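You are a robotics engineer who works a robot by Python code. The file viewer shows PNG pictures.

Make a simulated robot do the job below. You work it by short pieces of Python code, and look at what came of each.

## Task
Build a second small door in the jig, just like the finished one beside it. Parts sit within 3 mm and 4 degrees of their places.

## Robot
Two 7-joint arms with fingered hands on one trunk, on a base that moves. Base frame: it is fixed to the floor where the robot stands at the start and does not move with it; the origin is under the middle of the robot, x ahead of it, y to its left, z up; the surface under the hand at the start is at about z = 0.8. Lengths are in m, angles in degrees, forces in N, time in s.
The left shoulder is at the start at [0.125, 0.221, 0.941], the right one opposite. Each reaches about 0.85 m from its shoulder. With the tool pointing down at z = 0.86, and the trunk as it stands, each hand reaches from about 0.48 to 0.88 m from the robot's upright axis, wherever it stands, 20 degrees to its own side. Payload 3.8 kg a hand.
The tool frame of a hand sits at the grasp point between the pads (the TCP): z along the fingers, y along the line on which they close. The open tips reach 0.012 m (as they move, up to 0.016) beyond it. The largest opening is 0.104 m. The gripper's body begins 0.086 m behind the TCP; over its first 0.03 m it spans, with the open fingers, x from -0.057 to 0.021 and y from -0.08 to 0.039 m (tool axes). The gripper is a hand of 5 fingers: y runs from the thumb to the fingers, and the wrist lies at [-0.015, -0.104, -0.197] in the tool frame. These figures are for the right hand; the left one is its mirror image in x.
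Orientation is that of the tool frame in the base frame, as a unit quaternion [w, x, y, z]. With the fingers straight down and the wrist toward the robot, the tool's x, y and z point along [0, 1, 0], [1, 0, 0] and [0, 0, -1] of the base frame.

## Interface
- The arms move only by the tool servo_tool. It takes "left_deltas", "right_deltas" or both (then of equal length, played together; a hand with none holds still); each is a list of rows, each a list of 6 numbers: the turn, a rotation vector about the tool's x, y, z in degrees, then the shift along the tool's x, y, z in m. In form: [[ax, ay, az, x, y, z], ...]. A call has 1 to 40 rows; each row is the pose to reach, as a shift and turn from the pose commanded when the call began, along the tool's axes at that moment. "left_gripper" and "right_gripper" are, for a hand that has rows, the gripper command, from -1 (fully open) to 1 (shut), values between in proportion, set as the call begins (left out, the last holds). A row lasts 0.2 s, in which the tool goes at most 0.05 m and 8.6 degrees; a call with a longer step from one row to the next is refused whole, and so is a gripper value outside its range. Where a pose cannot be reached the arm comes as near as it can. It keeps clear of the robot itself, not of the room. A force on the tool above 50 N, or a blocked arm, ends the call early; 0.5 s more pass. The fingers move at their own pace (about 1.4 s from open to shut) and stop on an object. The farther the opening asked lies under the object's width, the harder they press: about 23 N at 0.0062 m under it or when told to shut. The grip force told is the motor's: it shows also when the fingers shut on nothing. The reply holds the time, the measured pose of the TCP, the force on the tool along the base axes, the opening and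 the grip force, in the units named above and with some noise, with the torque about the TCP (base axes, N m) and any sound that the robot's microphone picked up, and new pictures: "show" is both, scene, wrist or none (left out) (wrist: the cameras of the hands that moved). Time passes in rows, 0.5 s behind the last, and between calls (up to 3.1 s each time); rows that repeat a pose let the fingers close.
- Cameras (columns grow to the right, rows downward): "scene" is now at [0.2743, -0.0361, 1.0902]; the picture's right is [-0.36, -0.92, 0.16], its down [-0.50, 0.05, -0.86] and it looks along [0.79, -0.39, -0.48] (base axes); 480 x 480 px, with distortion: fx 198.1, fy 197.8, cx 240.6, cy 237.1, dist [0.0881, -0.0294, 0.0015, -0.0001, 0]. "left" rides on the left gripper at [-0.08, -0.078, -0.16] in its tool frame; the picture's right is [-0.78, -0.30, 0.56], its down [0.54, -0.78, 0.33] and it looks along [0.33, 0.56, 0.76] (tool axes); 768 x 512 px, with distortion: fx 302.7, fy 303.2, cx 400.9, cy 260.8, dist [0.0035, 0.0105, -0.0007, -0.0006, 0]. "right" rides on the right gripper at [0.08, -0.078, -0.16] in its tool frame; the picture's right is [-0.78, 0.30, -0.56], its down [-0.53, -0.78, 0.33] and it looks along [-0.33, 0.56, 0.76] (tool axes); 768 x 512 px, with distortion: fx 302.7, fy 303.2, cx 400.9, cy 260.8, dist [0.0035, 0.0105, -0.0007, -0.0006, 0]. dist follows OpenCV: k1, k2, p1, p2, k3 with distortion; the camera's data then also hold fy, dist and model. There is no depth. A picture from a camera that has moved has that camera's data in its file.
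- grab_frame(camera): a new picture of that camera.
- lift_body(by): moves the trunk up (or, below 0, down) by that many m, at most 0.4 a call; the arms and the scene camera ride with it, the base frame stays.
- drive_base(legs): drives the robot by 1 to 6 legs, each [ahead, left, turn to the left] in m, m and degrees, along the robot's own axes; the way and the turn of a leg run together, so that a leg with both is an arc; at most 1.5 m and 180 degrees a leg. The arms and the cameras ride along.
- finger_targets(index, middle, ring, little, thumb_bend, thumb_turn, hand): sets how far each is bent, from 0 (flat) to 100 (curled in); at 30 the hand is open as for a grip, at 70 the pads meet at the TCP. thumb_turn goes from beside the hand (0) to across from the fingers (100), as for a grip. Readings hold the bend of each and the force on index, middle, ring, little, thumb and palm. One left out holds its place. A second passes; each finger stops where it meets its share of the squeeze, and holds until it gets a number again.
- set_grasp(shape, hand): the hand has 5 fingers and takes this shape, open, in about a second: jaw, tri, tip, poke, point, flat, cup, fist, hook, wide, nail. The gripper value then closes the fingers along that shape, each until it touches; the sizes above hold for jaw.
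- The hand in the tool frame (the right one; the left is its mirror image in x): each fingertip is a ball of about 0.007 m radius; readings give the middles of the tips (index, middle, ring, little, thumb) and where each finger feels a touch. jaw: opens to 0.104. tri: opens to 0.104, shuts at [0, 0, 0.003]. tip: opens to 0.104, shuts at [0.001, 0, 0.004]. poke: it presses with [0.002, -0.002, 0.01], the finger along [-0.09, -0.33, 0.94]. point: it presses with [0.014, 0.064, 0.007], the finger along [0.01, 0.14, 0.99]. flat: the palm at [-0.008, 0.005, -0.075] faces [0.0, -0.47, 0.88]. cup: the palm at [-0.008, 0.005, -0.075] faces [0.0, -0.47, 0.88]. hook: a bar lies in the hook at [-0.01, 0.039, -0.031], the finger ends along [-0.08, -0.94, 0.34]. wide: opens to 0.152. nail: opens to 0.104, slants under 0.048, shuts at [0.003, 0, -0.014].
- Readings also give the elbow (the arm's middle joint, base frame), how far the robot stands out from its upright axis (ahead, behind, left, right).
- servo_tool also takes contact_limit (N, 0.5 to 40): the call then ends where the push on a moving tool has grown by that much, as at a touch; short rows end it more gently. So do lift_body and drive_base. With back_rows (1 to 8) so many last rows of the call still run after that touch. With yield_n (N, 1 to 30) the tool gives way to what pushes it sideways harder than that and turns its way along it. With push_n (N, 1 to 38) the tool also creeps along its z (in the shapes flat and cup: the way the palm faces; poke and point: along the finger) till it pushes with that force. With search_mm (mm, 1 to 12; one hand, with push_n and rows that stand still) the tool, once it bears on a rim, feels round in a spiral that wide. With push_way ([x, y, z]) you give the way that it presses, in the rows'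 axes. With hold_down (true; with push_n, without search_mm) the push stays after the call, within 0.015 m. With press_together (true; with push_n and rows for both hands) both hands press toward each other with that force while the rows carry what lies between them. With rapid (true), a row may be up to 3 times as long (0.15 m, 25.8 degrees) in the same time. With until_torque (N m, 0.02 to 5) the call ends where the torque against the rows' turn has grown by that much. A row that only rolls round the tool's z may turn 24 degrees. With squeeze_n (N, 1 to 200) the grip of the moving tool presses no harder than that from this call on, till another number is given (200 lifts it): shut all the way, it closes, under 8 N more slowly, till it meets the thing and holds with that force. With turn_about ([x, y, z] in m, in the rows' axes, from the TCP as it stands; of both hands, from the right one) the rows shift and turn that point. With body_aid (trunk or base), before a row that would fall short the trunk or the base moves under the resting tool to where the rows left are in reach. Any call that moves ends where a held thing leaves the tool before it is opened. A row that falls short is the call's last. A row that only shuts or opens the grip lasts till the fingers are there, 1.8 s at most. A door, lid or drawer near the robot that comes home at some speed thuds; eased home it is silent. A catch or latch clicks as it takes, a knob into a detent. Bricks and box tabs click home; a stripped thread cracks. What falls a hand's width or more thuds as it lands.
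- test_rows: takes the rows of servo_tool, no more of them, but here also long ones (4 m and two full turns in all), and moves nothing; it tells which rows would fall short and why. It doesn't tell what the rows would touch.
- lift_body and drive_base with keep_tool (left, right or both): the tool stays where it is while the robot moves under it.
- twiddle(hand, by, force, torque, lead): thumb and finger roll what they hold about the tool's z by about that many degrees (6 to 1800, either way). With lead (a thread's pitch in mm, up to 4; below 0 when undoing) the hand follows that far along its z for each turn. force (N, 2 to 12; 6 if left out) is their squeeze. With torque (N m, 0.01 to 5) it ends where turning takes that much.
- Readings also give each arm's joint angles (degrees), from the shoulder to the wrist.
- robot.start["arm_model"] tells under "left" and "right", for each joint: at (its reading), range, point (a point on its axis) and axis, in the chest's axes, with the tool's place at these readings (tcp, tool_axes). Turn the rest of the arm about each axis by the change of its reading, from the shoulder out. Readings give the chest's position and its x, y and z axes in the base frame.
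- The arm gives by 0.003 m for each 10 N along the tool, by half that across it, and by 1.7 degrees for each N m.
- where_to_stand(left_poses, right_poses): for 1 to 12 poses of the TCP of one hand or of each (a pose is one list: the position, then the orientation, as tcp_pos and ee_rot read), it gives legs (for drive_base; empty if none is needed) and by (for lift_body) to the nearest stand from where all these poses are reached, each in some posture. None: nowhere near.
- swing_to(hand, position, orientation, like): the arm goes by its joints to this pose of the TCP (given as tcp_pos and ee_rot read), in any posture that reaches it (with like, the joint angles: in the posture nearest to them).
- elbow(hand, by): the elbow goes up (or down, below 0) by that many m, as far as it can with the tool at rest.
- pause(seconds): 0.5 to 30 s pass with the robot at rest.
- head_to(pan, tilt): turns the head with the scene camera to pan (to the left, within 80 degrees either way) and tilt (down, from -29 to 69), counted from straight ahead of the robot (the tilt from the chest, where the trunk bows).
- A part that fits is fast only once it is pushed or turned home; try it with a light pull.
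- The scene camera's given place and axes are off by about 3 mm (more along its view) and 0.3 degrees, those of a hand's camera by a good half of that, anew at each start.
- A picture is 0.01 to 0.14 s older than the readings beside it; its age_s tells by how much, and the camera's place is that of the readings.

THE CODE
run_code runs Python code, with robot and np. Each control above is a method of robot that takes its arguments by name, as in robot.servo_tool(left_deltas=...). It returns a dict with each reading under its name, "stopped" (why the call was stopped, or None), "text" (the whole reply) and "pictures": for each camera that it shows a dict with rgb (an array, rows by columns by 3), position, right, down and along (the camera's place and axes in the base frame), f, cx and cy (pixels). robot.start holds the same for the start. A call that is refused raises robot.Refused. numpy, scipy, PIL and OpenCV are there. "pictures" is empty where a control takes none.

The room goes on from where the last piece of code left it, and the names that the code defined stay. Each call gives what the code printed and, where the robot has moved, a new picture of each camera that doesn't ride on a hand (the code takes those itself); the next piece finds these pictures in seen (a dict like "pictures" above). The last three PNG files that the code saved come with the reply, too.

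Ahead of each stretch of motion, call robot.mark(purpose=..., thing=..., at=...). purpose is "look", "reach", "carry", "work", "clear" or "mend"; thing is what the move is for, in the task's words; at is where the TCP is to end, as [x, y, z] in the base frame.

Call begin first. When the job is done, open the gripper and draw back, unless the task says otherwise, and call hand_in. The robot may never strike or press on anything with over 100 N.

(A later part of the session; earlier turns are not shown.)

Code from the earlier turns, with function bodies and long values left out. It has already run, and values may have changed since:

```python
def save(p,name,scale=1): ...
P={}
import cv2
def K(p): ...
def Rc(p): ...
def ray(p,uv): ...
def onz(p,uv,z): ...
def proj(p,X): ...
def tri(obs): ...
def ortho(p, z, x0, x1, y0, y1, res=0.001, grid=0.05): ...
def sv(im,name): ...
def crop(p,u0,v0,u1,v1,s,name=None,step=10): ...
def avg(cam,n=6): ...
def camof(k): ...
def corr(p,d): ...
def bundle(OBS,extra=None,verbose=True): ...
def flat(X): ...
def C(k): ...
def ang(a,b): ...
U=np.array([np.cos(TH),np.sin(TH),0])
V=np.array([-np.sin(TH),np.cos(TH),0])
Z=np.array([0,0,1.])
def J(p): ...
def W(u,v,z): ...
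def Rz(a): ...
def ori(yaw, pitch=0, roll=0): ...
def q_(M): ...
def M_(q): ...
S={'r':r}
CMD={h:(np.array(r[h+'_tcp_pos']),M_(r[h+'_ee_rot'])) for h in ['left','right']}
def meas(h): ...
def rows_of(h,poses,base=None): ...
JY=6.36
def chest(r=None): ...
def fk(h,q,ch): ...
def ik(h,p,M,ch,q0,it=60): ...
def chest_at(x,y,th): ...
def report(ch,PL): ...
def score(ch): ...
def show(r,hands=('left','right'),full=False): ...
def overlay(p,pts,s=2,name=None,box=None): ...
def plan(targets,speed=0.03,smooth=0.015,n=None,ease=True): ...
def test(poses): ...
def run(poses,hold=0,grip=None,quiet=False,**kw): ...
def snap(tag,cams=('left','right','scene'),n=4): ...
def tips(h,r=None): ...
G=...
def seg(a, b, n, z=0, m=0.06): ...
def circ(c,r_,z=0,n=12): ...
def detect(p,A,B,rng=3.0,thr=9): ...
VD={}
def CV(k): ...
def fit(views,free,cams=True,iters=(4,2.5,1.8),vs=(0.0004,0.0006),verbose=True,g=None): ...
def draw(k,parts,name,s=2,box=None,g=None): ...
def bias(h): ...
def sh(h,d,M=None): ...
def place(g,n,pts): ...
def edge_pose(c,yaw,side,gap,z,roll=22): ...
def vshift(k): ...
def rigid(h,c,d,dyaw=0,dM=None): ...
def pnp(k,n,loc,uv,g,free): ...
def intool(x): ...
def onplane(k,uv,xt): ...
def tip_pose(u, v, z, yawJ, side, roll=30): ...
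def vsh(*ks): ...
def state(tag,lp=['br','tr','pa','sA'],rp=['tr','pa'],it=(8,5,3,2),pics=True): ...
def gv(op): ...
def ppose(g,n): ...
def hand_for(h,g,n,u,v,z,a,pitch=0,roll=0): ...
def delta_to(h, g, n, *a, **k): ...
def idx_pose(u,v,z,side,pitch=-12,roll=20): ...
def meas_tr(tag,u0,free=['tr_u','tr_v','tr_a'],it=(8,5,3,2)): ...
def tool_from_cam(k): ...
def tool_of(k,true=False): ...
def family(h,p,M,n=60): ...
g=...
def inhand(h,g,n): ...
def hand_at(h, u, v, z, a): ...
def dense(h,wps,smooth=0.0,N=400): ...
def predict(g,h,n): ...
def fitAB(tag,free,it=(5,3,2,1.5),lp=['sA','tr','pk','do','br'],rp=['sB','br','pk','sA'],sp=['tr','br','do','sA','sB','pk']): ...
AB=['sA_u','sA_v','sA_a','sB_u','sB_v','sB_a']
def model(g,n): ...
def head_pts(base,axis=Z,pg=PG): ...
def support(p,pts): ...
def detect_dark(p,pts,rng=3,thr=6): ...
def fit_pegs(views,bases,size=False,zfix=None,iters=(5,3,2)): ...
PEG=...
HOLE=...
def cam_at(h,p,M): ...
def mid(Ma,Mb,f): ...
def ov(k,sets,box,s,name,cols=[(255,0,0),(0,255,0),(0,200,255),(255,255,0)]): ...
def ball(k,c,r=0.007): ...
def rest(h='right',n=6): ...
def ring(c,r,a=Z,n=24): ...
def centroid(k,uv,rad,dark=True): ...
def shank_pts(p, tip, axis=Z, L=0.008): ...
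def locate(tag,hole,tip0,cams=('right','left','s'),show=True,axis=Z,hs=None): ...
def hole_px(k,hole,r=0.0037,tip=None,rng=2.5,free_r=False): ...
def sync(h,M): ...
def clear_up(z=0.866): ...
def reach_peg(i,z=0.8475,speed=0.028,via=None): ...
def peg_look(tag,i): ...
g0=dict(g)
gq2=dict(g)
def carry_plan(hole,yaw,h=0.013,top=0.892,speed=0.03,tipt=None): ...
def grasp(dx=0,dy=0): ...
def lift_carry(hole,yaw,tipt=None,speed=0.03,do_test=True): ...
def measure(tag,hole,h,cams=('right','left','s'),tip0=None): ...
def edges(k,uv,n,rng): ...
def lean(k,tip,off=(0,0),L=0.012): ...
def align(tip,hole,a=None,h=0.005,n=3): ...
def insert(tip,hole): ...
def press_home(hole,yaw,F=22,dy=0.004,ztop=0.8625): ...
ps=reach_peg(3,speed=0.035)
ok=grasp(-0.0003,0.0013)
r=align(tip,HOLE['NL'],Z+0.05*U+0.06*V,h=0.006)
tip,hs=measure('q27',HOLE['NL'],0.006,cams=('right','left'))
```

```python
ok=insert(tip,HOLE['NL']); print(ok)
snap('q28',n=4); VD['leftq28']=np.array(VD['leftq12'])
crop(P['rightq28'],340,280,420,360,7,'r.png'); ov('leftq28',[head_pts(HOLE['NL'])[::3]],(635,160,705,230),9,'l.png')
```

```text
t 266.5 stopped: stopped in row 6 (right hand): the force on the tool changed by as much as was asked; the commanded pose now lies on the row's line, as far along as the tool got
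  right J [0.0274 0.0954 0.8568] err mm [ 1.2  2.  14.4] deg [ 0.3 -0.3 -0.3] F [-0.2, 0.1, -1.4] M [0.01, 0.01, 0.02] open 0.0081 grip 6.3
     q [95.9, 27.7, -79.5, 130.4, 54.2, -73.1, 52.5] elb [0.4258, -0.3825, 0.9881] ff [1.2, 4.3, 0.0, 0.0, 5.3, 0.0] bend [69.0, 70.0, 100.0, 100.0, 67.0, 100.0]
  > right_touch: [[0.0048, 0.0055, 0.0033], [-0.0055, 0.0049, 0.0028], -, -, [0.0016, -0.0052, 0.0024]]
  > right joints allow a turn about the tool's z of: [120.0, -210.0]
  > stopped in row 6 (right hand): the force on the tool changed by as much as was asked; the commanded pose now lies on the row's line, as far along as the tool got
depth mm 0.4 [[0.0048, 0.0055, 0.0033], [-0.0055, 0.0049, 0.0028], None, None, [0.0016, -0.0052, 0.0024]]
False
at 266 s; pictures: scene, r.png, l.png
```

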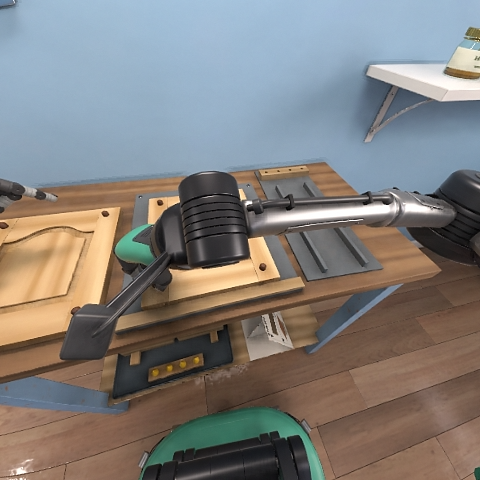

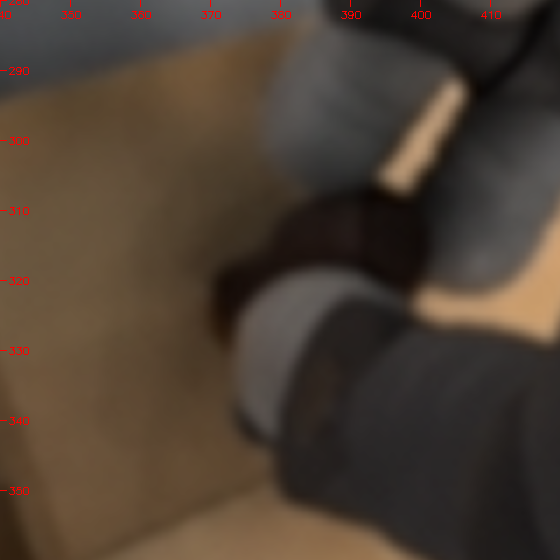

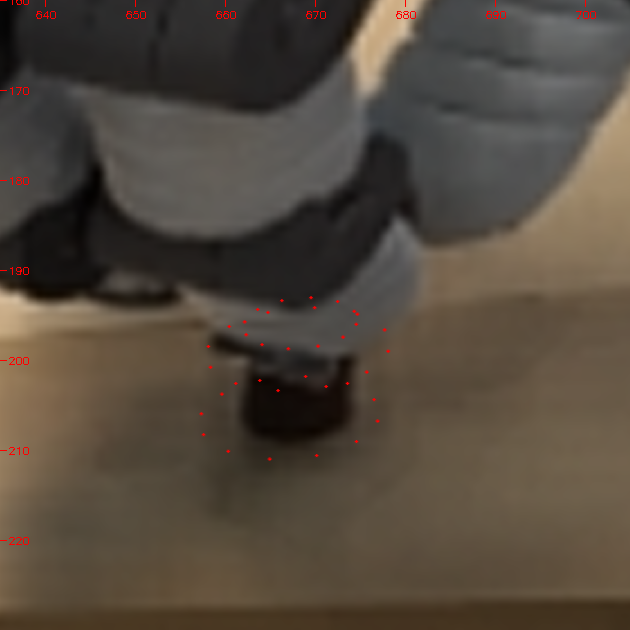

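```python
parts=['sAo','tre','bre','sBo','do']
def hole_pred(k):
    VD.pop(k,None); fit({k:parts},[],cams=False,iters=(4,2.5,1.5),vs=(0.002,0.004),g=g); return proj(CV(k),HOLE['NL'][None])[0]
pr={k:hole_pred(k) for k in ['rightq26','rightq27','rightq28','leftq26','leftq27','leftq28']}
print(pr)
m={'rightq26':[365.47,324.16],'rightq27':[371.3,326.29],'leftq26':[668.03,205.9],'leftq27':[668.02,206.2]}
for k in m: print(k,np.round(m[k]-pr[k],2))
hs={c:pr[c+'q28']+(m[c+'q26']-pr[c+'q26']+m[c+'q27']-pr[c+'q27'])/2 for c in ['right','left']}
tip=locate('q28',HOLE['NL'],HOLE['NL']+Z*0.0,cams=('right','left'),hs=hs)
ims=[]
for k in ['rightq26','rightq27','rightq28']:
    p=dict(P[k]); p['rgb']=np.clip(255*(np.asarray(p['rgb'])/255.)**0.6*1.3,0,255).astype(np.uint8); ims.append(crop(p,360,300,405,340,12))
sv(np.concatenate(ims,1),'r.png')
```

```text
rightq26 view mm [ 0.2  0.8 -1.8] deg [-0.04 -0.12  0.07] {'sAo': (2, 0.42), 'bre': (14, 0.08), 'sBo': (9, 0.16), 'do': (58, 0.12)}
{}
rightq27 view mm [ 0.9  1.3 -1.6] deg [-0.11 -0.14  0.03] {'bre': (12, 0.08), 'sBo': (4, 0.11), 'do': (56, 0.12)}
{}
rightq28 view mm [ 0.8  1.4 -0.6] deg [-0.13 -0.13  0.2 ] {'bre': (11, 0.13), 'sBo': (4, 0.07), 'do': (55, 0.13)}
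{}
leftq26 view mm [-2.  -0.6  0.5] deg [-0.1   0.02 -0.05] {'sAo': (33, 0.63), 'tre': (16, 0.12), 'bre': (10, 0.18), 'sBo': (41, 0.13), 'do': (29, 0.23)}
{}
leftq27 view mm [-1.9 -0.7  0.5] deg [-0.09  0.01 -0.04] {'sAo': (37, 0.51), 'tre': (16, 0.11), 'bre': (8, 0.17), 'sBo': (42, 0.15), 'do': (29, 0.21)}
{}
leftq28 view mm [-2.  -0.4  0.7] deg [-0.08  0.02 -0.04] {'sAo': (31, 0.66), 'tre': (16, 0.1), 'bre': (6, 0.18), 'sBo': (41, 0.14), 'do': (29, 0.19)}
{}
{'rightq26': array([365.1186, 325.0283]), 'rightq27': array([370.7046, 326.82  ]), 'rightq28': array([373.9011, 326.0309]), 'leftq26': array([668.3887, 205.746 ]), 'leftq27': array([668.3191, 206.0046]), 'leftq28': array([668.4201, 205.6727])}
rightq26 [ 0.35 -0.87]
rightq27 [ 0.6  -0.53]
leftq26 [-0.36  0.15]
leftq27 [-0.3  0.2]
hole px off {'rightq28': [0.47, -0.7], 'leftq28': [-0.33, 0.17]} n [10, 19] med 0.07 bias [0.01 0.27]
tip - hole (u,v,z) mm [0.33 1.56 0.83]
at 266 s; pictures: m.png, r.png
```

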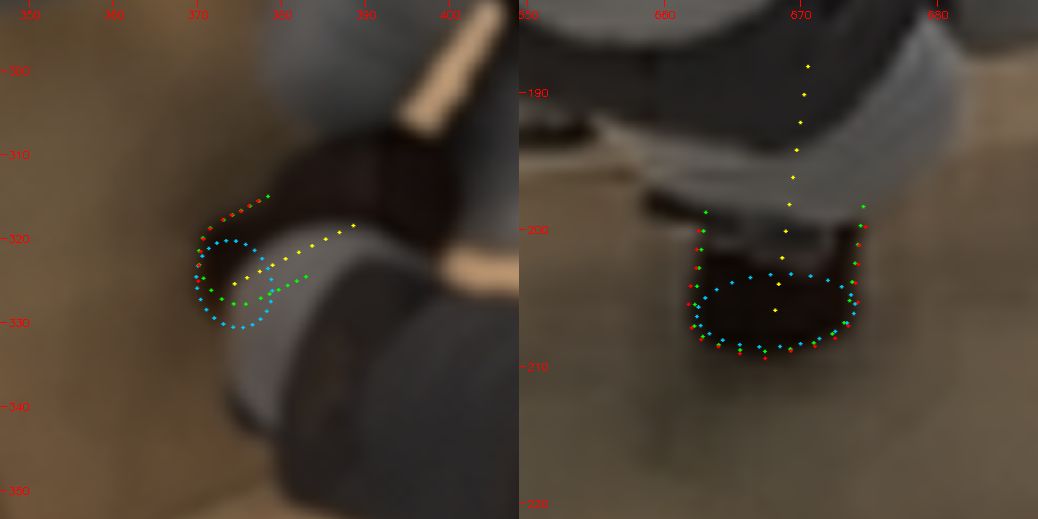

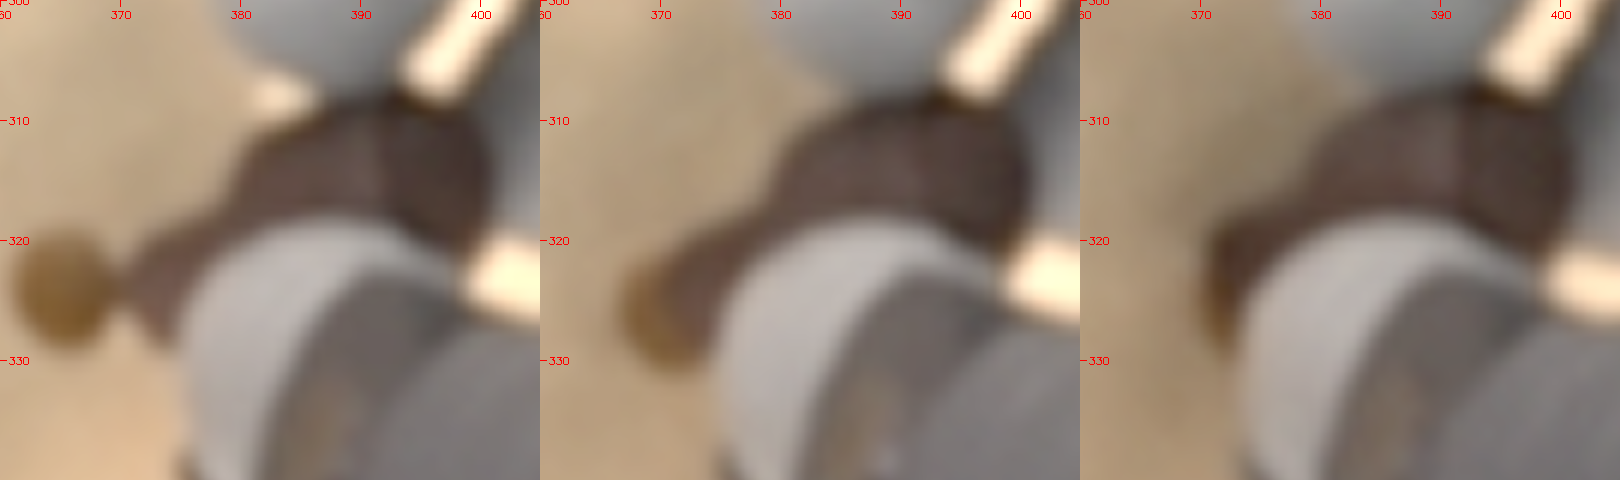

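```python
robot.mark(purpose='mend',thing='peg',at=[float(x) for x in HOLE['NL']+Z*0.011])
r=run({'right':[sh('right',Z*0.0015),sh('right',Z*0.0015-V*0.0016-U*0.0003)]},hold=1)
snap('q29',n=6)
pr.update({k:hole_pred(k) for k in ['rightq29','leftq29']})
hs={c:pr[c+'q29']+(m[c+'q26']-pr[c+'q26']+m[c+'q27']-pr[c+'q27'])/2 for c in ['right','left']}
print(hs); hole_px('rightq29',HOLE['NL'],tip=HOLE['NL']+Z*0.0025)
tip=locate('q29',HOLE['NL'],HOLE['NL']+Z*0.002,cams=('right','left'),hs=hs)
p=dict(P['rightq29']); p['rgb']=np.clip(255*(np.asarray(p['rgb'])/255.)**0.6*1.3,0,255).astype(np.uint8); crop(p,360,300,405,340,12,'r.png')
```

```text
t 267.2 stopped: None
  right J [0.0267 0.0929 0.8577] err mm [-0.4 -0.9 -0.6] deg [ 0.3 -0.3 -0.3] F [0.4, -0.8, 0.0] M [0.01, 0.01, 0.03] open 0.0073 grip 4.8
     q [95.9, 28.2, -79.3, 130.7, 54.5, -73.1, 52.4] elb [0.4222, -0.3858, 0.9869] ff [1.5, 4.1, 0.0, 0.0, 4.0, 0.1] bend [68.0, 69.0, 100.0, 100.0, 67.0, 100.0]
  > right_touch: [[0.0044, 0.0058, 0.0026], [-0.0048, 0.005, 0.0027], -, -, [-0.0003, -0.0044, 0.0032]]
  > right joints allow a turn about the tool's z of: [120.0, -210.0]
rightq29 view mm [ 0.7  1.6 -0.7] deg [-0.08 -0.07  0.12] {'sAo': (1, 0.58), 'bre': (12, 0.07), 'sBo': (4, 0.13), 'do': (56, 0.14)}
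{}
leftq29 view mm [-2.3  0.1  1.7] deg [ 0.05  0.11 -0.01] {'sAo': (34, 0.63), 'tre': (16, 0.03), 'bre': (6, 0.35), 'sBo': (40, 0.15), 'do': (34, 0.24)}
{}
{'right': array([373.0439, 322.4186]), 'left': array([668.7799, 205.7044])}
  rightq29 hole [372.57 323.12] off [0. 0.] n 0 dr px 0.0
hole px off {'rightq29': [0.47, -0.7], 'leftq29': [-0.33, 0.17]} n [14, 17] med 0.14 bias [-0.43  0.2 ]
tip - hole (u,v,z) mm [ 0.39 -0.37 -0.77]
at 267 s; pictures: scene, m.png, r.png
```

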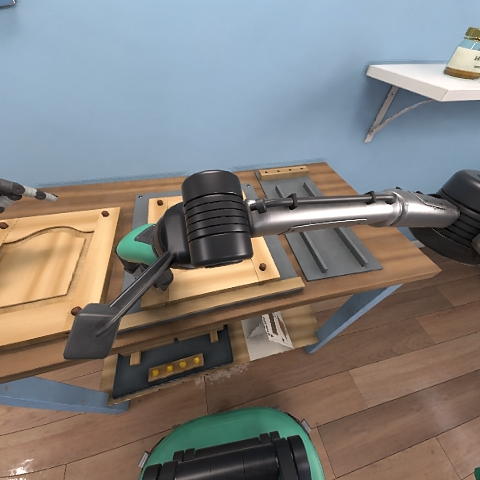

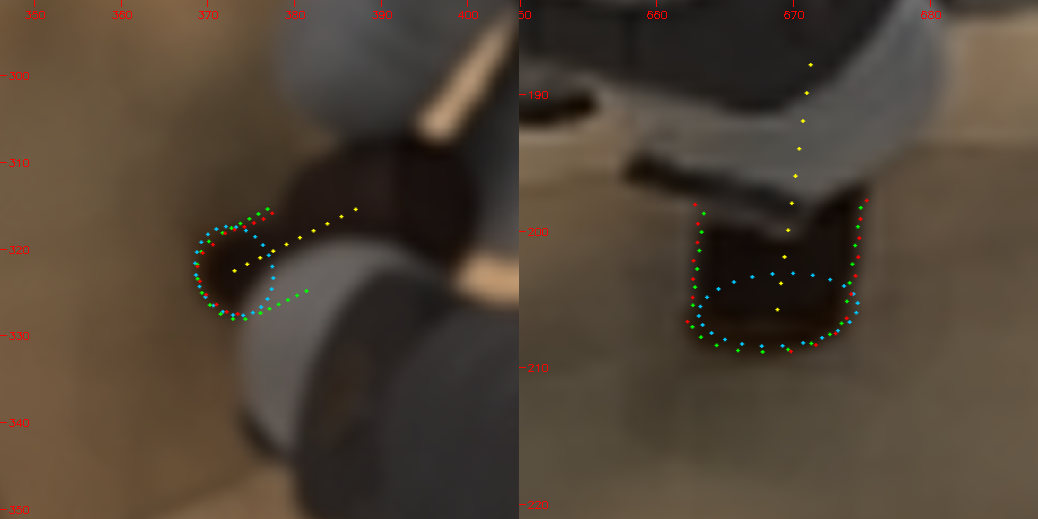

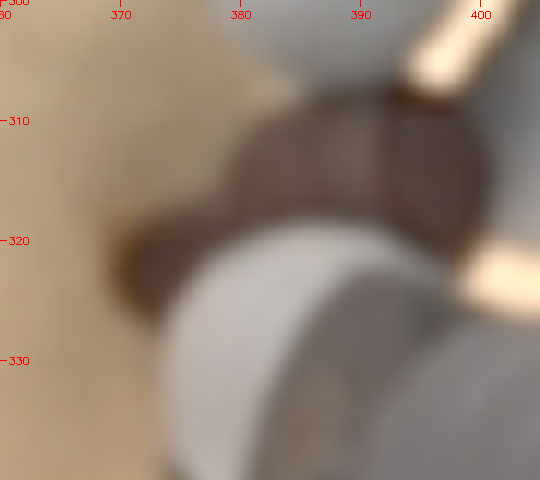

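```python
robot.mark(purpose='carry',thing='peg',at=[float(x) for x in HOLE['NL']+Z*0.011])
M=CMD['right'][1]; zrim=0.8562; c=-U*0.0003
r=run({'right':[sh('right',c-Z*z) for z in (0.001,0.003,0.006,0.009,0.012,0.015)]},contact_limit=3); CMD['right']=(CMD['right'][0],M)
dep=zrim-r['right_tcp_pos'][2]; print('depth mm',round(dep*1000,1),r.get('right_touch'))
if dep>0.003:
    robot.mark(purpose='work',thing='peg',at=[float(x) for x in HOLE['NL']+Z*0.011])
    r=run({'right':[CMD['right']]*6},push_n=8,squeeze_n=9); CMD['right']=(CMD['right'][0],M)
    print('depth mm',round((zrim-r['right_tcp_pos'][2])*1000,1),r['right_fingertips'],r.get('right_touch'))
snap('q30',n=4); VD['leftq30']=np.array(VD['leftq29'])
crop(P['rightq30'],340,280,420,360,7,'r.png'); ov('leftq30',[head_pts(HOLE['NL'])[::3]],(635,160,705,230),9,'l.png')
```

```text
t 268.8 stopped: stopped in row 6 (right hand): the force on the tool changed by as much as was asked; the commanded pose now lies on the row's line, as far along as the tool got
  right J [0.0276 0.0934 0.8519] err mm [ 0.8 -0.4  8.6] deg [ 0.2 -0.2 -0.3] F [-0.4, 0.1, -0.1] M [-0.01, 0.02, 0.01] open 0.0063 grip 7.2
     q [95.1, 28.2, -79.9, 130.8, 53.3, -72.8, 52.4] elb [0.4221, -0.3859, 0.9838] ff [1.9, 5.0, 0.1, 0.1, 5.4, 0.0] bend [68.0, 69.0, 100.0, 100.0, 68.0, 100.0]
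  > right_touch: [[0.0033, 0.0061, 0.0034], [-0.0053, 0.0052, 0.0037], -, -, [0.001, -0.0048, 0.0033]]
  > right joints allow a turn about the tool's z of: [120.0, -210.0]
  > stopped in row 6 (right hand): the force on the tool changed by as much as was asked; the commanded pose now lies on the row's line, as far along as the tool got
depth mm 4.3 [[0.0033, 0.0061, 0.0034], [-0.0053, 0.0052, 0.0037], None, None, [0.001, -0.0048, 0.0033]]
t 270.2 stopped: None
  right J [0.0279 0.0939 0.8466] err mm [ 0.4  0.6 -5.3] deg [ 0.4 -0.4 -0.4] F [0.5, -0.1, 5.5] M [-0.02, 0.01, 0.01] open 0.0077 grip 8.6
     q [94.4, 28.3, -80.6, 130.7, 52.1, -72.3, 52.5] elb [0.4228, -0.3866, 0.9825] ff [3.4, 6.6, 0.0, 0.1, 7.8, 0.1] bend [70.0, 70.0, 100.0, 100.0, 67.0, 100.0]
  > left_mean force: [-0.31, 0.0, 0.0]
  > right_mean force: [-0.07, -0.41, 3.47]
  > right_touch: [[0.0042, 0.0068, 0.0021], [-0.0048, 0.0048, 0.0026], -, -, [-0.0003, -0.0055, 0.0034]]
  > right joints allow a turn about the tool's z of: [120.0, -210.0]
depth mm 9.6 [[0.0079, 0.0095, 0.0028], [-0.0082, 0.0083, 0.0038], [-0.0247, -0.0055, -0.0648], [-0.0369, -0.0064, -0.0694], [-0.0002, -0.0107, 0.0032]] [[0.0042, 0.0068, 0.0021], [-0.0048, 0.0048, 0.0026], None, None, [-0.0003, -0.0055, 0.0034]]
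at 270 s; pictures: scene, r.png, l.png
```

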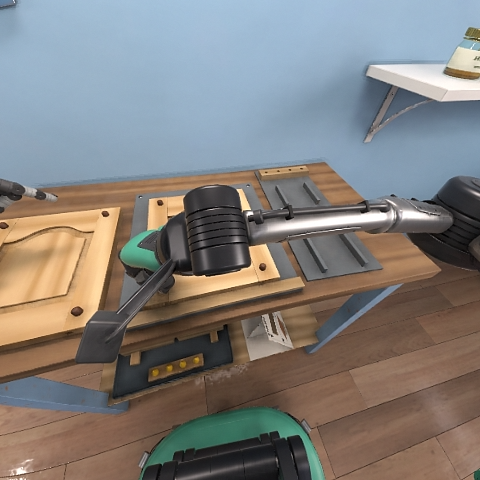

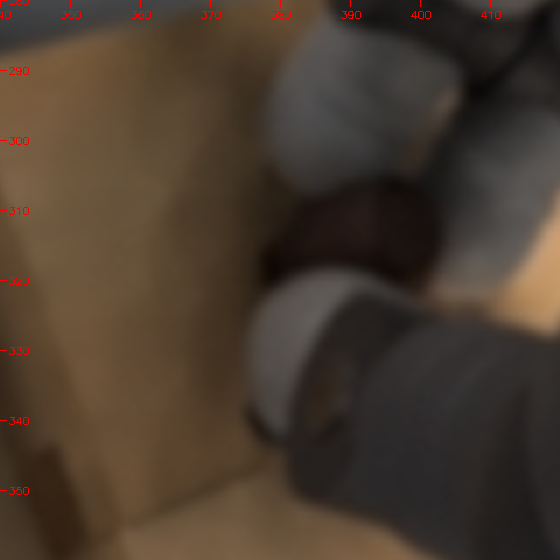

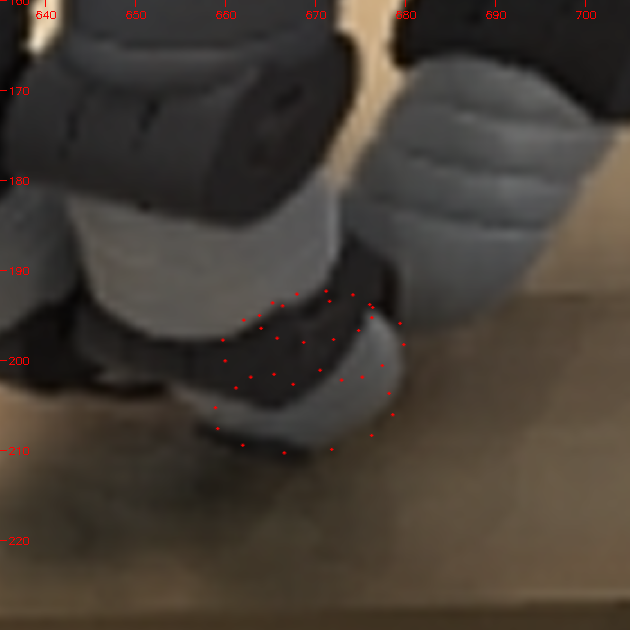

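```python
r=press_home(HOLE['NL'],45,dy=0.0032,ztop=0.8635)
snap('q31',n=4); VD['leftq31']=np.array(VD['leftq29'])
crop(P['rightq31'],340,280,420,360,7,'r.png'); ov('leftq31',[head_pts(HOLE['NL'])[::3]],(635,160,705,230),9,'l.png')
```

```text
cmd [0.0273 0.0939 0.8434] meas [0.0279 0.0939 0.8466]
t 271.5 stopped: None
  right J [0.0293 0.0974 0.863 ] err mm [-0.2  1.2 -0.5] deg [ 0.5 -0.4 -0.5] F [-0.3, 0.5, -0.8] M [-0.02, 0.01, -0.02] open 0.0146 grip 0.0
     q [97.6, 24.7, -78.1, 126.6, 59.8, -76.7, 50.3] elb [0.4321, -0.3691, 0.9942] ff [0.0, 0.1, 0.0, 0.1, 0.0, 0.0] bend [65.0, 64.0, 98.0, 99.0, 65.0, 100.0]
  > right joints allow a turn about the tool's z of: [140.0, -210.0]
[[0.0263 0.1043 0.8582]
 [0.0371 0.0921 0.8582]
 [0.0266 0.0934 0.8604]] hole [0.0274 0.0943 0.832 ] None
t 275.3 stopped: None
  right J [0.0295 0.0957 0.8511] err mm [ -0.1  -0.5 -12.4] deg [ 0.5 -0.6 -0.2] F [-2.6, -4.6, 21.8] M [-0.04, 0.16, 0.03] open 0.0002 grip 14.4
     q [96.2, 25.0, -79.3, 126.8, 57.7, -75.9, 50.4] elb [0.429, -0.3705, 0.9886] ff [0.0, 0.1, 0.0, 0.1, 41.4, 0.0] bend [70.0, 72.0, 100.0, 100.0, 70.0, 100.0]
  > left_mean force: [0.02, -0.3, 0.03]
  > right_mean force: [-1.66, -2.28, 16.42]
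  > right_touch: [-, -, -, -, [0.0018, -0.0007, 0.0072]]
  > right joints allow a turn about the tool's z of: [140.0, -210.0]
  > heard: snap
[[0.0103, 0.0029, 0.0043], [-0.0092, 0.0008, 0.0038], [-0.0256, -0.0047, -0.0646], [-0.0376, -0.0061, -0.0702], [0.0002, -0.0007, 0.001]] [None, None, None, None, [0.0018, -0.0007, 0.0072]] [[0.0243 0.1051 0.8468]
 [0.0365 0.0897 0.8473]
 [0.0288 0.0953 0.8501]]
at 276 s; pictures: scene, r.png, l.png
```

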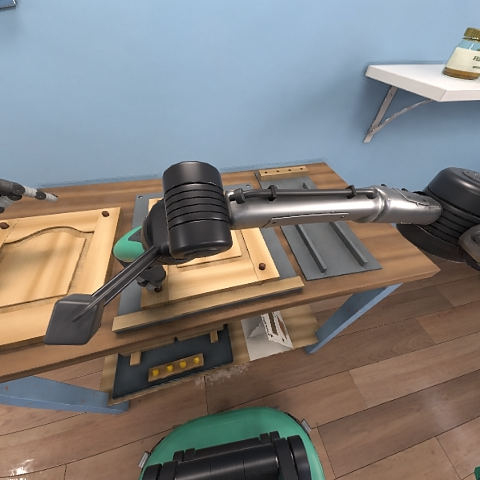

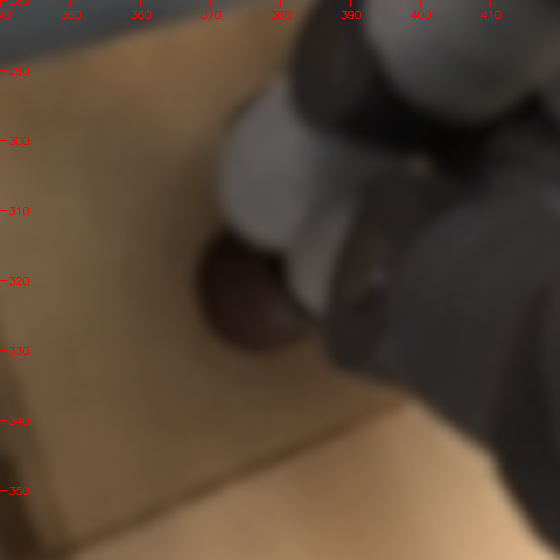

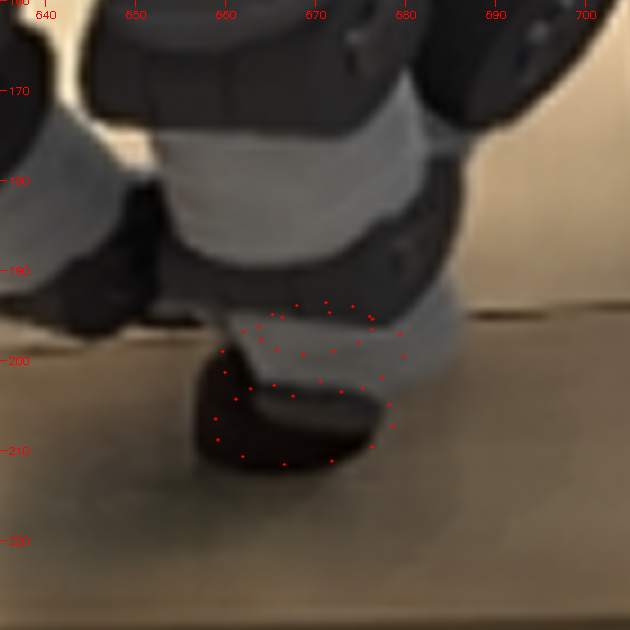

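```python
sync('right',ori(JY+45))
pe=W(0.15,-0.25,0.93); Me=ori(JY+45,15,15)
c=cam_at('right',pe,Me); print(J(c['position']),{k:proj(c,v[None]).round(0).tolist() for k,v in HOLE.items()})
r=clear_up(0.875); show(r,['right'])
ps=plan({'right':[(W(0.06,0.02,0.915),mid(CMD['right'][1],Me,0.25)),(pe,Me)]},speed=0.033,smooth=0.03)
if 'every row' in test(ps)['text']:
    robot.mark(purpose='clear',thing='door',at=[float(x) for x in pe])
    r=run(ps,grip={'right':-1.0},hold=1)
    snap('z',n=6); save(P['sz'],'s.png',2); save(P['leftz'],'l.png',1.4); save(P['rightz'],'r.png',1.4)
```

```text
cmd [0.0295 0.0965 0.8421] meas [0.0295 0.0957 0.8511]
[ 0.0378 -0.3109  1.0816] {'FR': [[378.0, 236.0]], 'NR': [[140.0, 263.0]], 'NL': [[118.0, 131.0]], 'FL': [[323.0, 151.0]]}
t 277.0 stopped: None
  right J [0.0295 0.0983 0.8766] err mm [-0.   1.8  1.6] deg [ 0.2 -0.2 -0.4] F [-1.1, -0.3, 0.6] M [0.01, 0.01, 0.03] open 0.0002 grip 15.1
     q [98.3, 24.0, -76.3, 126.2, 61.6, -78.4, 49.9] elb [0.4345, -0.3656, 1.0031] ff [0.0, 0.1, 0.1, 0.0, 0.0, 0.0] bend [70.0, 72.0, 100.0, 100.0, 70.0, 100.0]
  > right joints allow a turn about the tool's z of: [130.0, -210.0]
test: every row is in reach
right fingertips at the last pose, as now bent (base frame): [[0.605, -0.278, 0.93], [0.619, -0.291, 0.925], [0.63, -0.329, 0.982], [0.639, -0.339, 0.983], [0.61, -0.287, 0.928]]
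t 280.4 stopped: None
  right J [ 0.1469 -0.2519  0.9299] err mm [-3.1 -1.9 -0.1] deg [-0.2 -0.4 -0.5] F [-0.2, -0.2, -0.5] M [0.01, -0.01, 0.01] open 0.1027 grip 0.0
     q [78.9, 72.1, -49.2, 99.4, 120.6, -65.0, -27.9] elb [0.2624, -0.5469, 0.9994] ff [0.0, 0.0, 0.0, 0.0, 0.1, 0.0] bend [31.0, 30.0, 95.0, 97.0, 30.0, 97.0]
  > right joints allow a turn about the tool's z of: [210.0, -80.0]
at 280 s; pictures: scene, s.png, l.png, r.png
```

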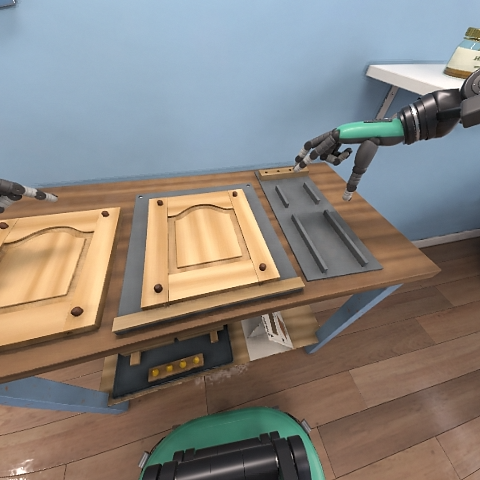

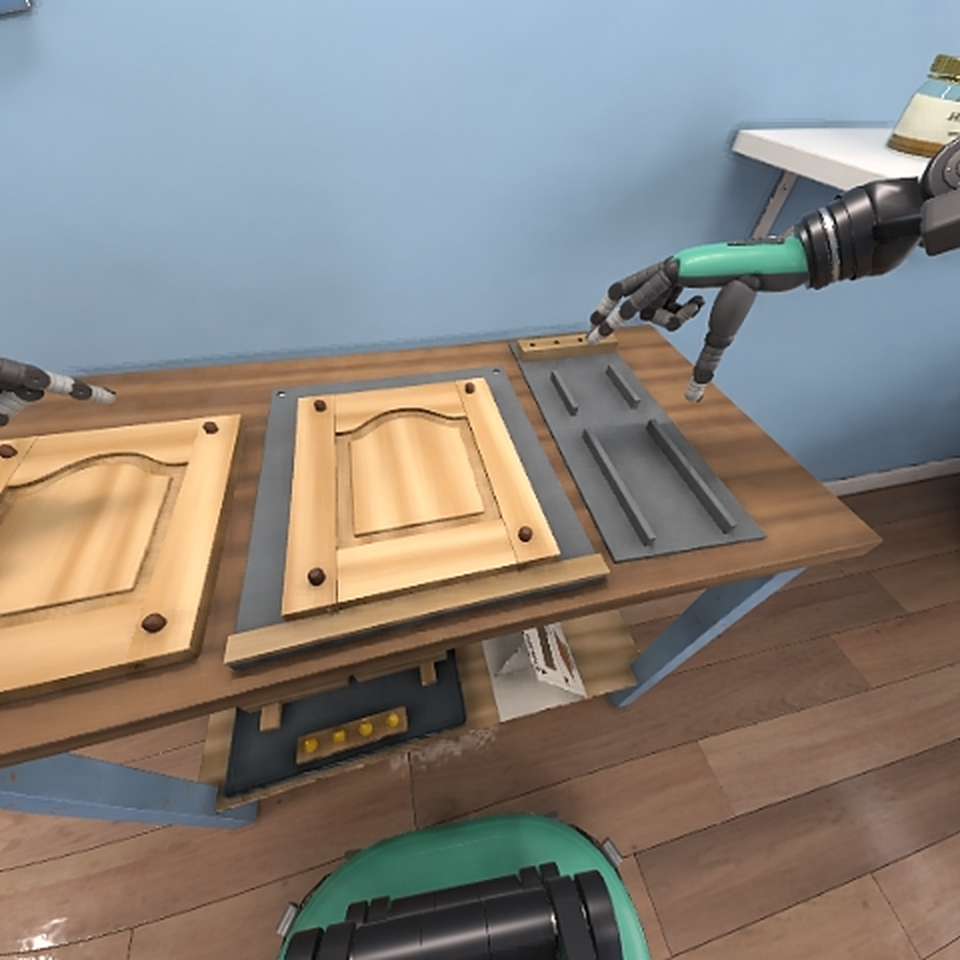

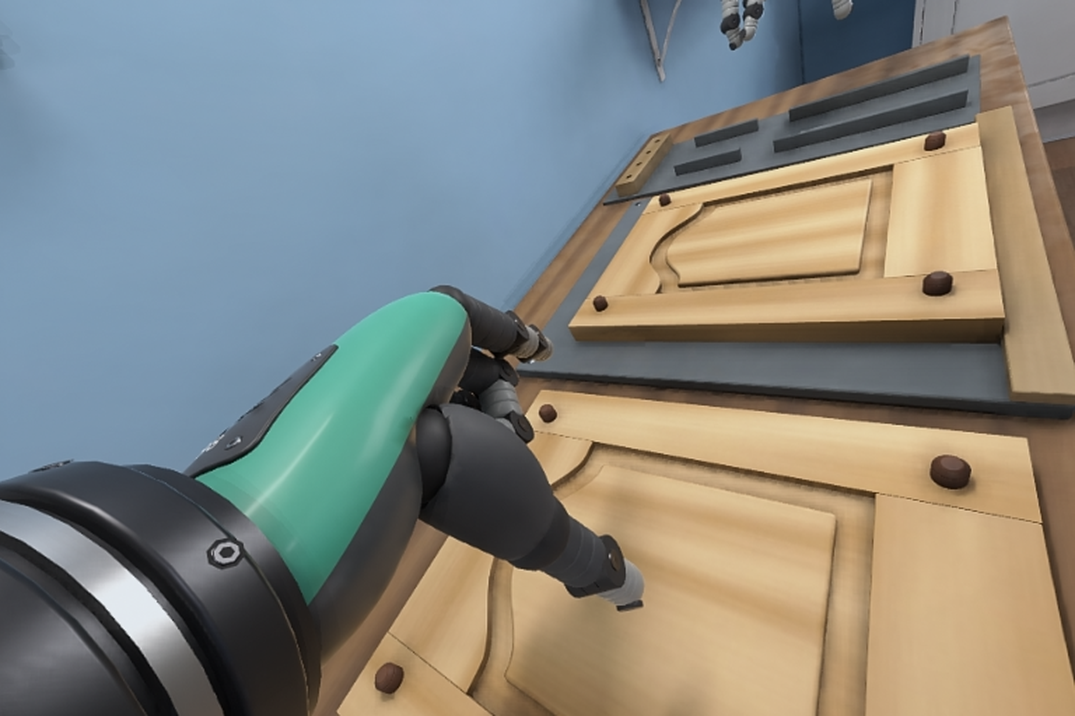

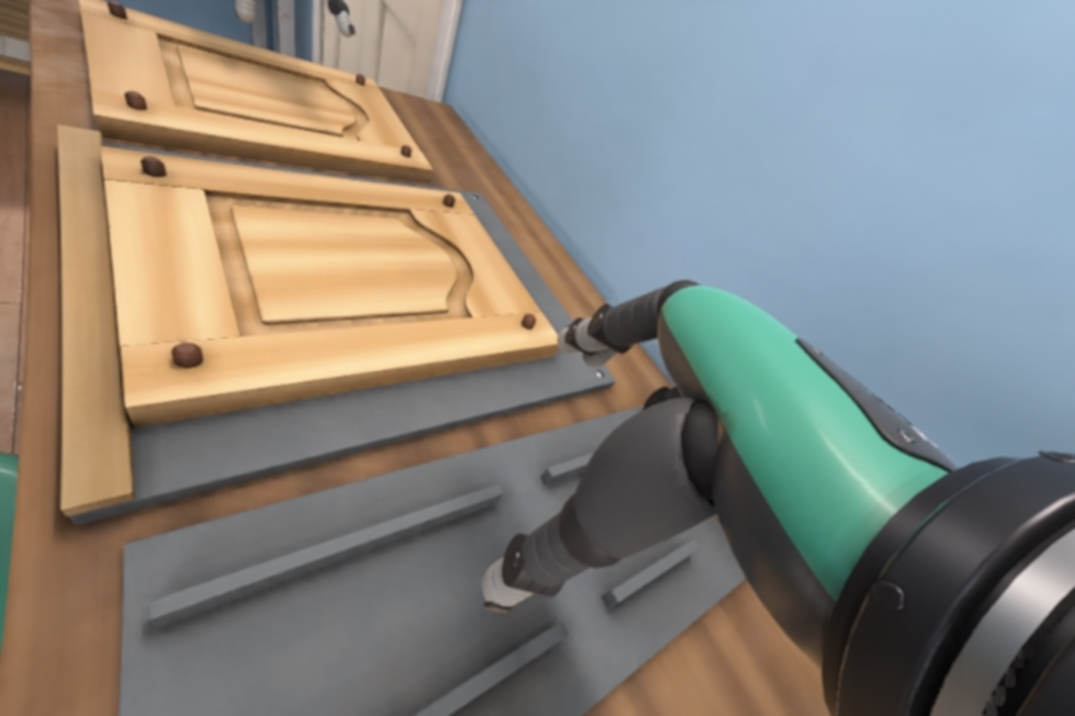

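```python
g.update(g0)
fit({'leftz':parts,'rightz':parts,'sz':parts},AB+['tr_u','tr_a','br_u','br_a'],cams=False,iters=(5,3,2,1.5),vs=(0.002,0.004),g=g)
for n in ['sA','sB']:
    l=G['L']/2-G['hu']; print(n,'holes',J(place(g,n,[(-l,G['hv'],0),(l,G['hv'],0)])).round(4).tolist())
for k in HOLE:
    b=fit_pegs(['leftz','rightz','sz'],[HOLE[k]],iters=(3,2,1.5)); print(k,'head underside - hole top mm',((J(b[0])-J(HOLE[k]))*1000).round(1))
print({k:round(float(v),4) for k,v in g.items() if k[:2] in('pn','pa','do','p_')}); print(list(g))
# top-down views of both doors for comparison
def topview(k,v0,z,s=2000):
    us=np.arange(0.31,-0.02,-1/s); vs=np.arange(v0+0.14,v0-0.14,-1/s); UU,VV=np.meshgrid(us,vs,indexing='ij')
    pts=W(0,0,z)+UU[...,None]*U+VV[...,None]*V; uv=proj(CV(k),pts.reshape(-1,3)).reshape(*UU.shape,2).astype(np.float32)
    return cv2.remap(np.asarray(P[k]['rgb']).astype(np.uint8),uv[...,0],uv[...,1],cv2.INTER_CUBIC)
sv(np.concatenate([topview('leftz',0.315,0.820),topview('rightz',0.0,0.832),topview('sz',0.0,0.832)],1),'t.png')
```

```text
leftz view mm [-1.1  0.4  0.1] deg [-0.02  0.04 -0.01] {'sAo': (46, 0.14), 'tre': (16, 0.05), 'bre': (28, 0.16), 'sBo': (53, 0.19), 'do': (34, 0.13)}
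rightz view mm [1.6 0.2 0.2] deg [-0.12 -0.17 -0.03] {'sAo': (53, 0.18), 'tre': (16, 0.05), 'bre': (28, 0.12), 'sBo': (46, 0.11), 'do': (67, 0.1)}
sz view mm [-0.8  0.   0.3] deg [ 0.08  0.05 -0.09] {'sAo': (54, 0.17), 'tre': (16, 0.08), 'bre': (28, 0.08), 'sBo': (60, 0.23), 'do': (42, 0.1)}
{'sA_u': 0.1469, 'sA_v': 0.0804, 'sA_a': 0.0935, 'sB_u': 0.1472, 'sB_v': -0.0801, 'sB_a': 179.9892, 'tr_u': 0.292, 'tr_a': 0.2868, 'br_u': 0.002, 'br_a': -0.0427}
sA holes [[0.0281, 0.0953, 0.832], [0.2657, 0.0957, 0.832]]
sB holes [[0.266, -0.0952, 0.832], [0.0284, -0.0952, 0.832]]
n 72 med 0.18 [[0.2667, -0.0948, 0.832]] {'r': 0.0062, 'h1': 0.0079, 'r2': 0.0038, 'H': 0.0108}
FR head underside - hole top mm [ 1.4  0.8 -0. ]
n 66 med 0.11 [[0.0285, -0.0953, 0.8321]] {'r': 0.0062, 'h1': 0.0079, 'r2': 0.0038, 'H': 0.0108}
NR head underside - hole top mm [0.8 0.6 0.1]
n 72 med 0.14 [[0.0281, 0.0956, 0.8318]] {'r': 0.0062, 'h1': 0.0079, 'r2': 0.0038, 'H': 0.0108}
NL head underside - hole top mm [ 0.7  1.3 -0.2]
n 72 med 0.14 [[0.2662, 0.0959, 0.8316]] {'r': 0.0062, 'h1': 0.0079, 'r2': 0.0038, 'H': 0.0108}
FL head underside - hole top mm [ 1.1  1.7 -0.4]
{'pad_u0': 0.0852, 'pad_u1': 0.1895, 'pad_w': 0.0894, 'pad_z': 0.8186, 'pa_u': 0.0449, 'pa_v': -0.0002, 'pa_a': -0.2686, 'pa_z': 0.8249, 'pa_dz': 0.0038, 'do_u': -0.0015, 'do_v': 0.3138, 'do_a': 0.076, 'do_z': 0.8192, 'pa_pitch_a': 0.0, 'pa_roll_a': 0.0}
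['Wd', 'Hb', 'Ht', 'L', 'Ws', 'Wp', 'Lp', 'Wr', 'r0', 'hu', 'hv', 'rh', 'rt', 'tl', 'tw', 'br_u', 'br_v', 'br_a', 'br_z', 'br_dz', 'pad_u0', 'pad_u1', 'pad_w', 'pad_z', 'pa_u', 'pa_v', 'pa_a', 'pa_z', 'pa_dz', 'tr_u', 'tr_v', 'tr_a', 'tr_z', 'sA_u', 'sA_v', 'sA_a', 'sA_z', 'sB_u', 'sB_v', 'sB_a', 'sB_z', 'do_u', 'do_v', 'do_a', 'do_z', 'pa_pitch_a', 'pa_roll_a', 'tr_pitch_a', 'tr_roll_a', 'sA_pitch_a', 'sA_roll_a', 'sB_pitch_a', 'sB_roll_a']
at 280 s; pictures: t.png
```

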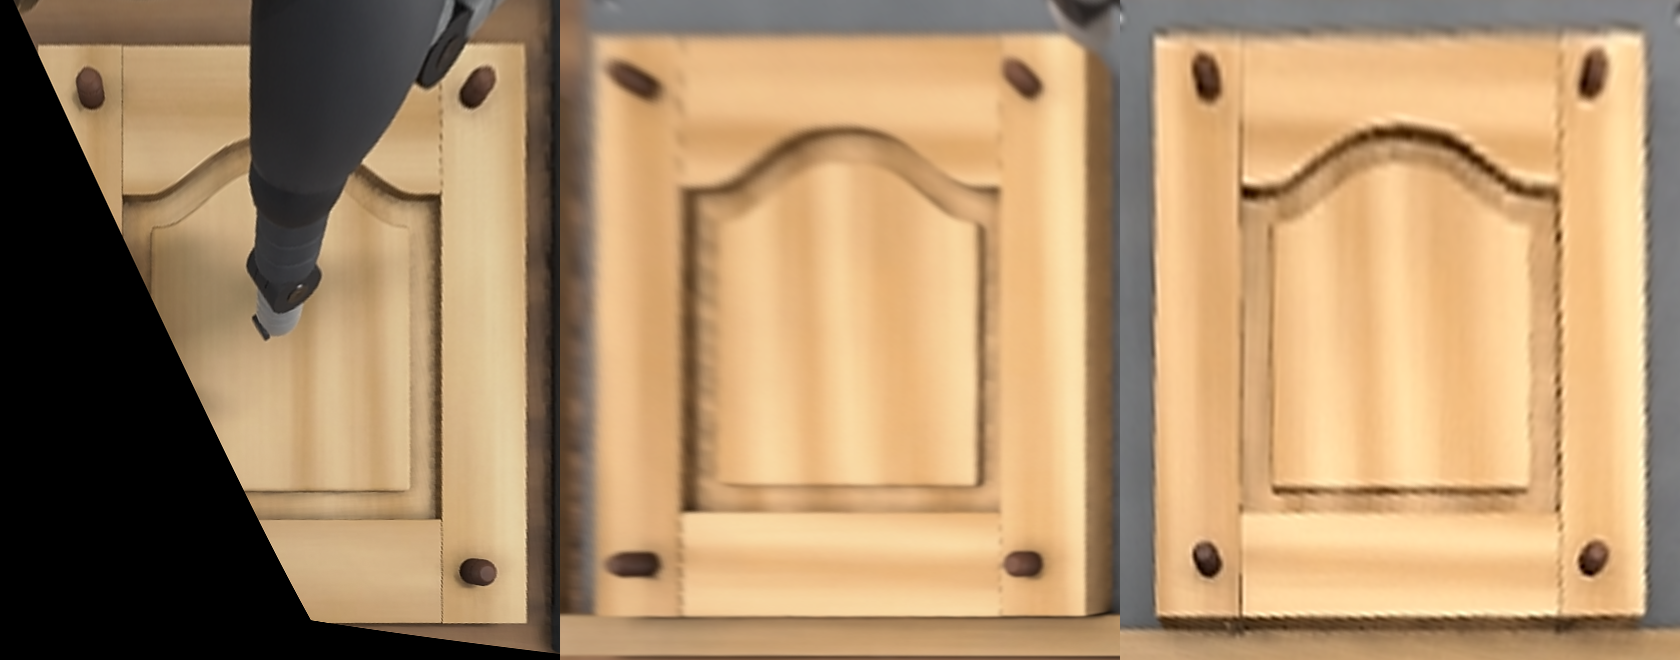

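```python
def gray(k): return cv2.cvtColor(np.asarray(P[k]['rgb']).astype(np.uint8),cv2.COLOR_RGB2GRAY).astype(np.float32)
def shift(a,b,box):
    x0,y0,x1,y1=box; w=np.eye(2,3,dtype=np.float32); w[:,2]=[x0,y0]
    _,w=cv2.findTransformECC(gray(a)[y0:y1,x0:x1],gray(b),w,cv2.MOTION_TRANSLATION,(3,100,1e-5),None,1); return (w[:,2]-[x0,y0]).round(2)
for nm,box in [('fence near outer corner',(750,270,768,300)),('fence inner corner',(712,272,735,292)),('fence far end',(692,70,730,86)),('tray ribs',(640,50,700,75)),('rail inner edge',(622,135,645,180)),('stile near corner',(690,215,714,232)),('stile far corner',(400,228,420,246)),('panel',(595,180,618,198)),('jig edge',(480,262,560,280))]:
    try: print(nm,shift('leftq2','leftz',box))
    except Exception as e: print(nm,'fail')
a=crop(P['leftq2'],610,70,768,300,4); b_=crop(P['leftz'],610,70,768,300,4); sv(np.concatenate([a,b_],1),'l.png')
crop(P['rightz'],30,80,200,380,3,'r.png')
print(S['r']['left_opening'],S['r']['right_opening'],S['r']['left_wrist_force'],S['r']['right_wrist_force'])
```

```text
fence near outer corner [-0.96  0.15]
fence inner corner [-0.21  0.22]
fence far end [-0.08  0.15]
tray ribs [0.11 0.02]
rail inner edge [-0.08 -0.13]
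stile near corner [2.09 0.65]
stile far corner [-0.12  0.31]
panel [-0.19  0.12]
jig edge [-1.7   0.02]
0.1036 0.1027 [-0.1, 0.1, 0.5] [-0.2, -0.2, -0.5]
at 280 s; pictures: l.png, r.png
```

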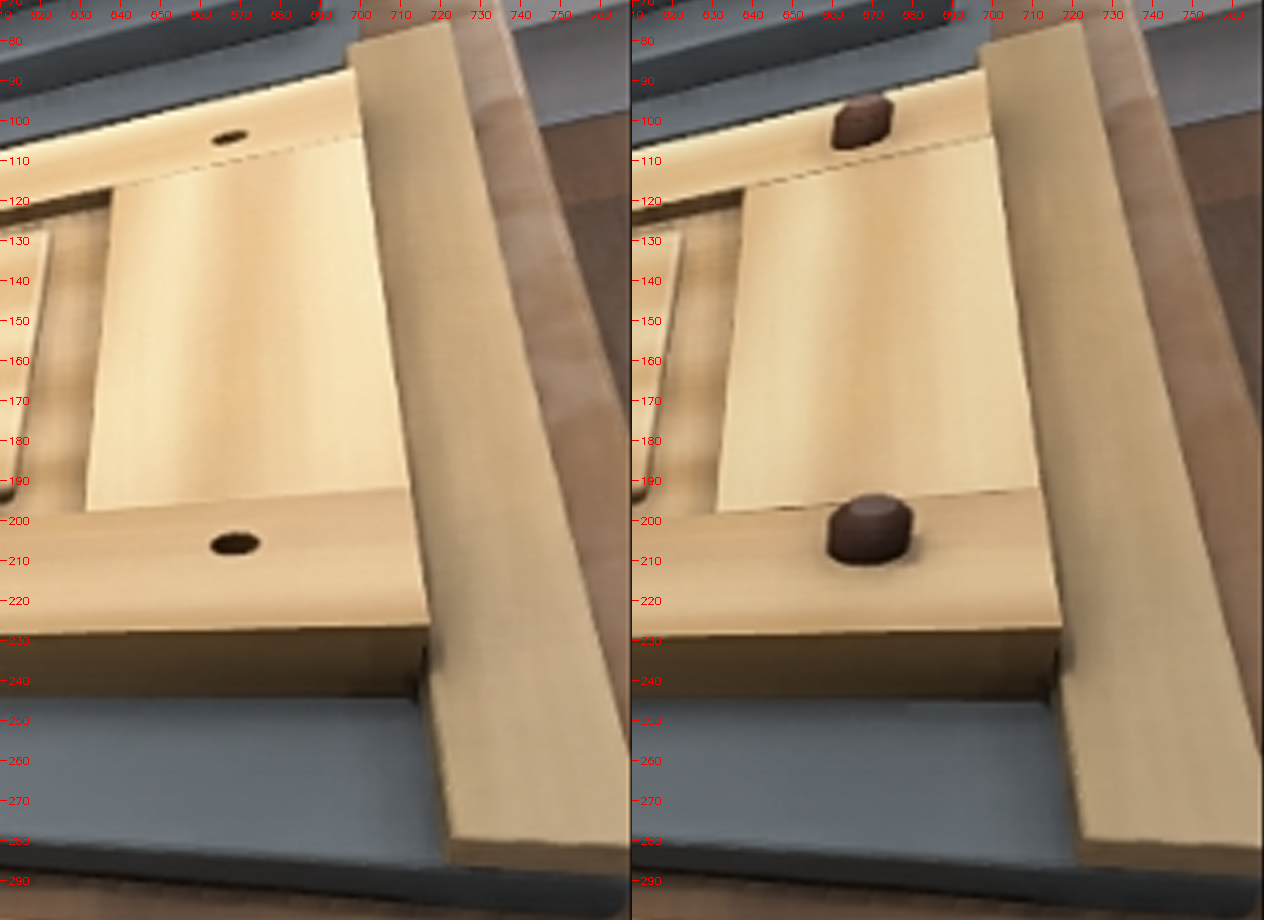

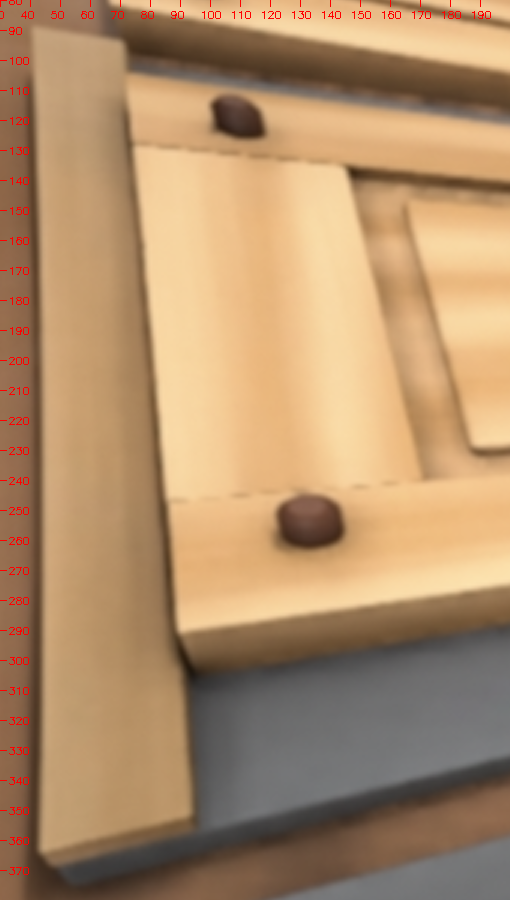

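Request:
hand_in()

```text
Handed in.
```

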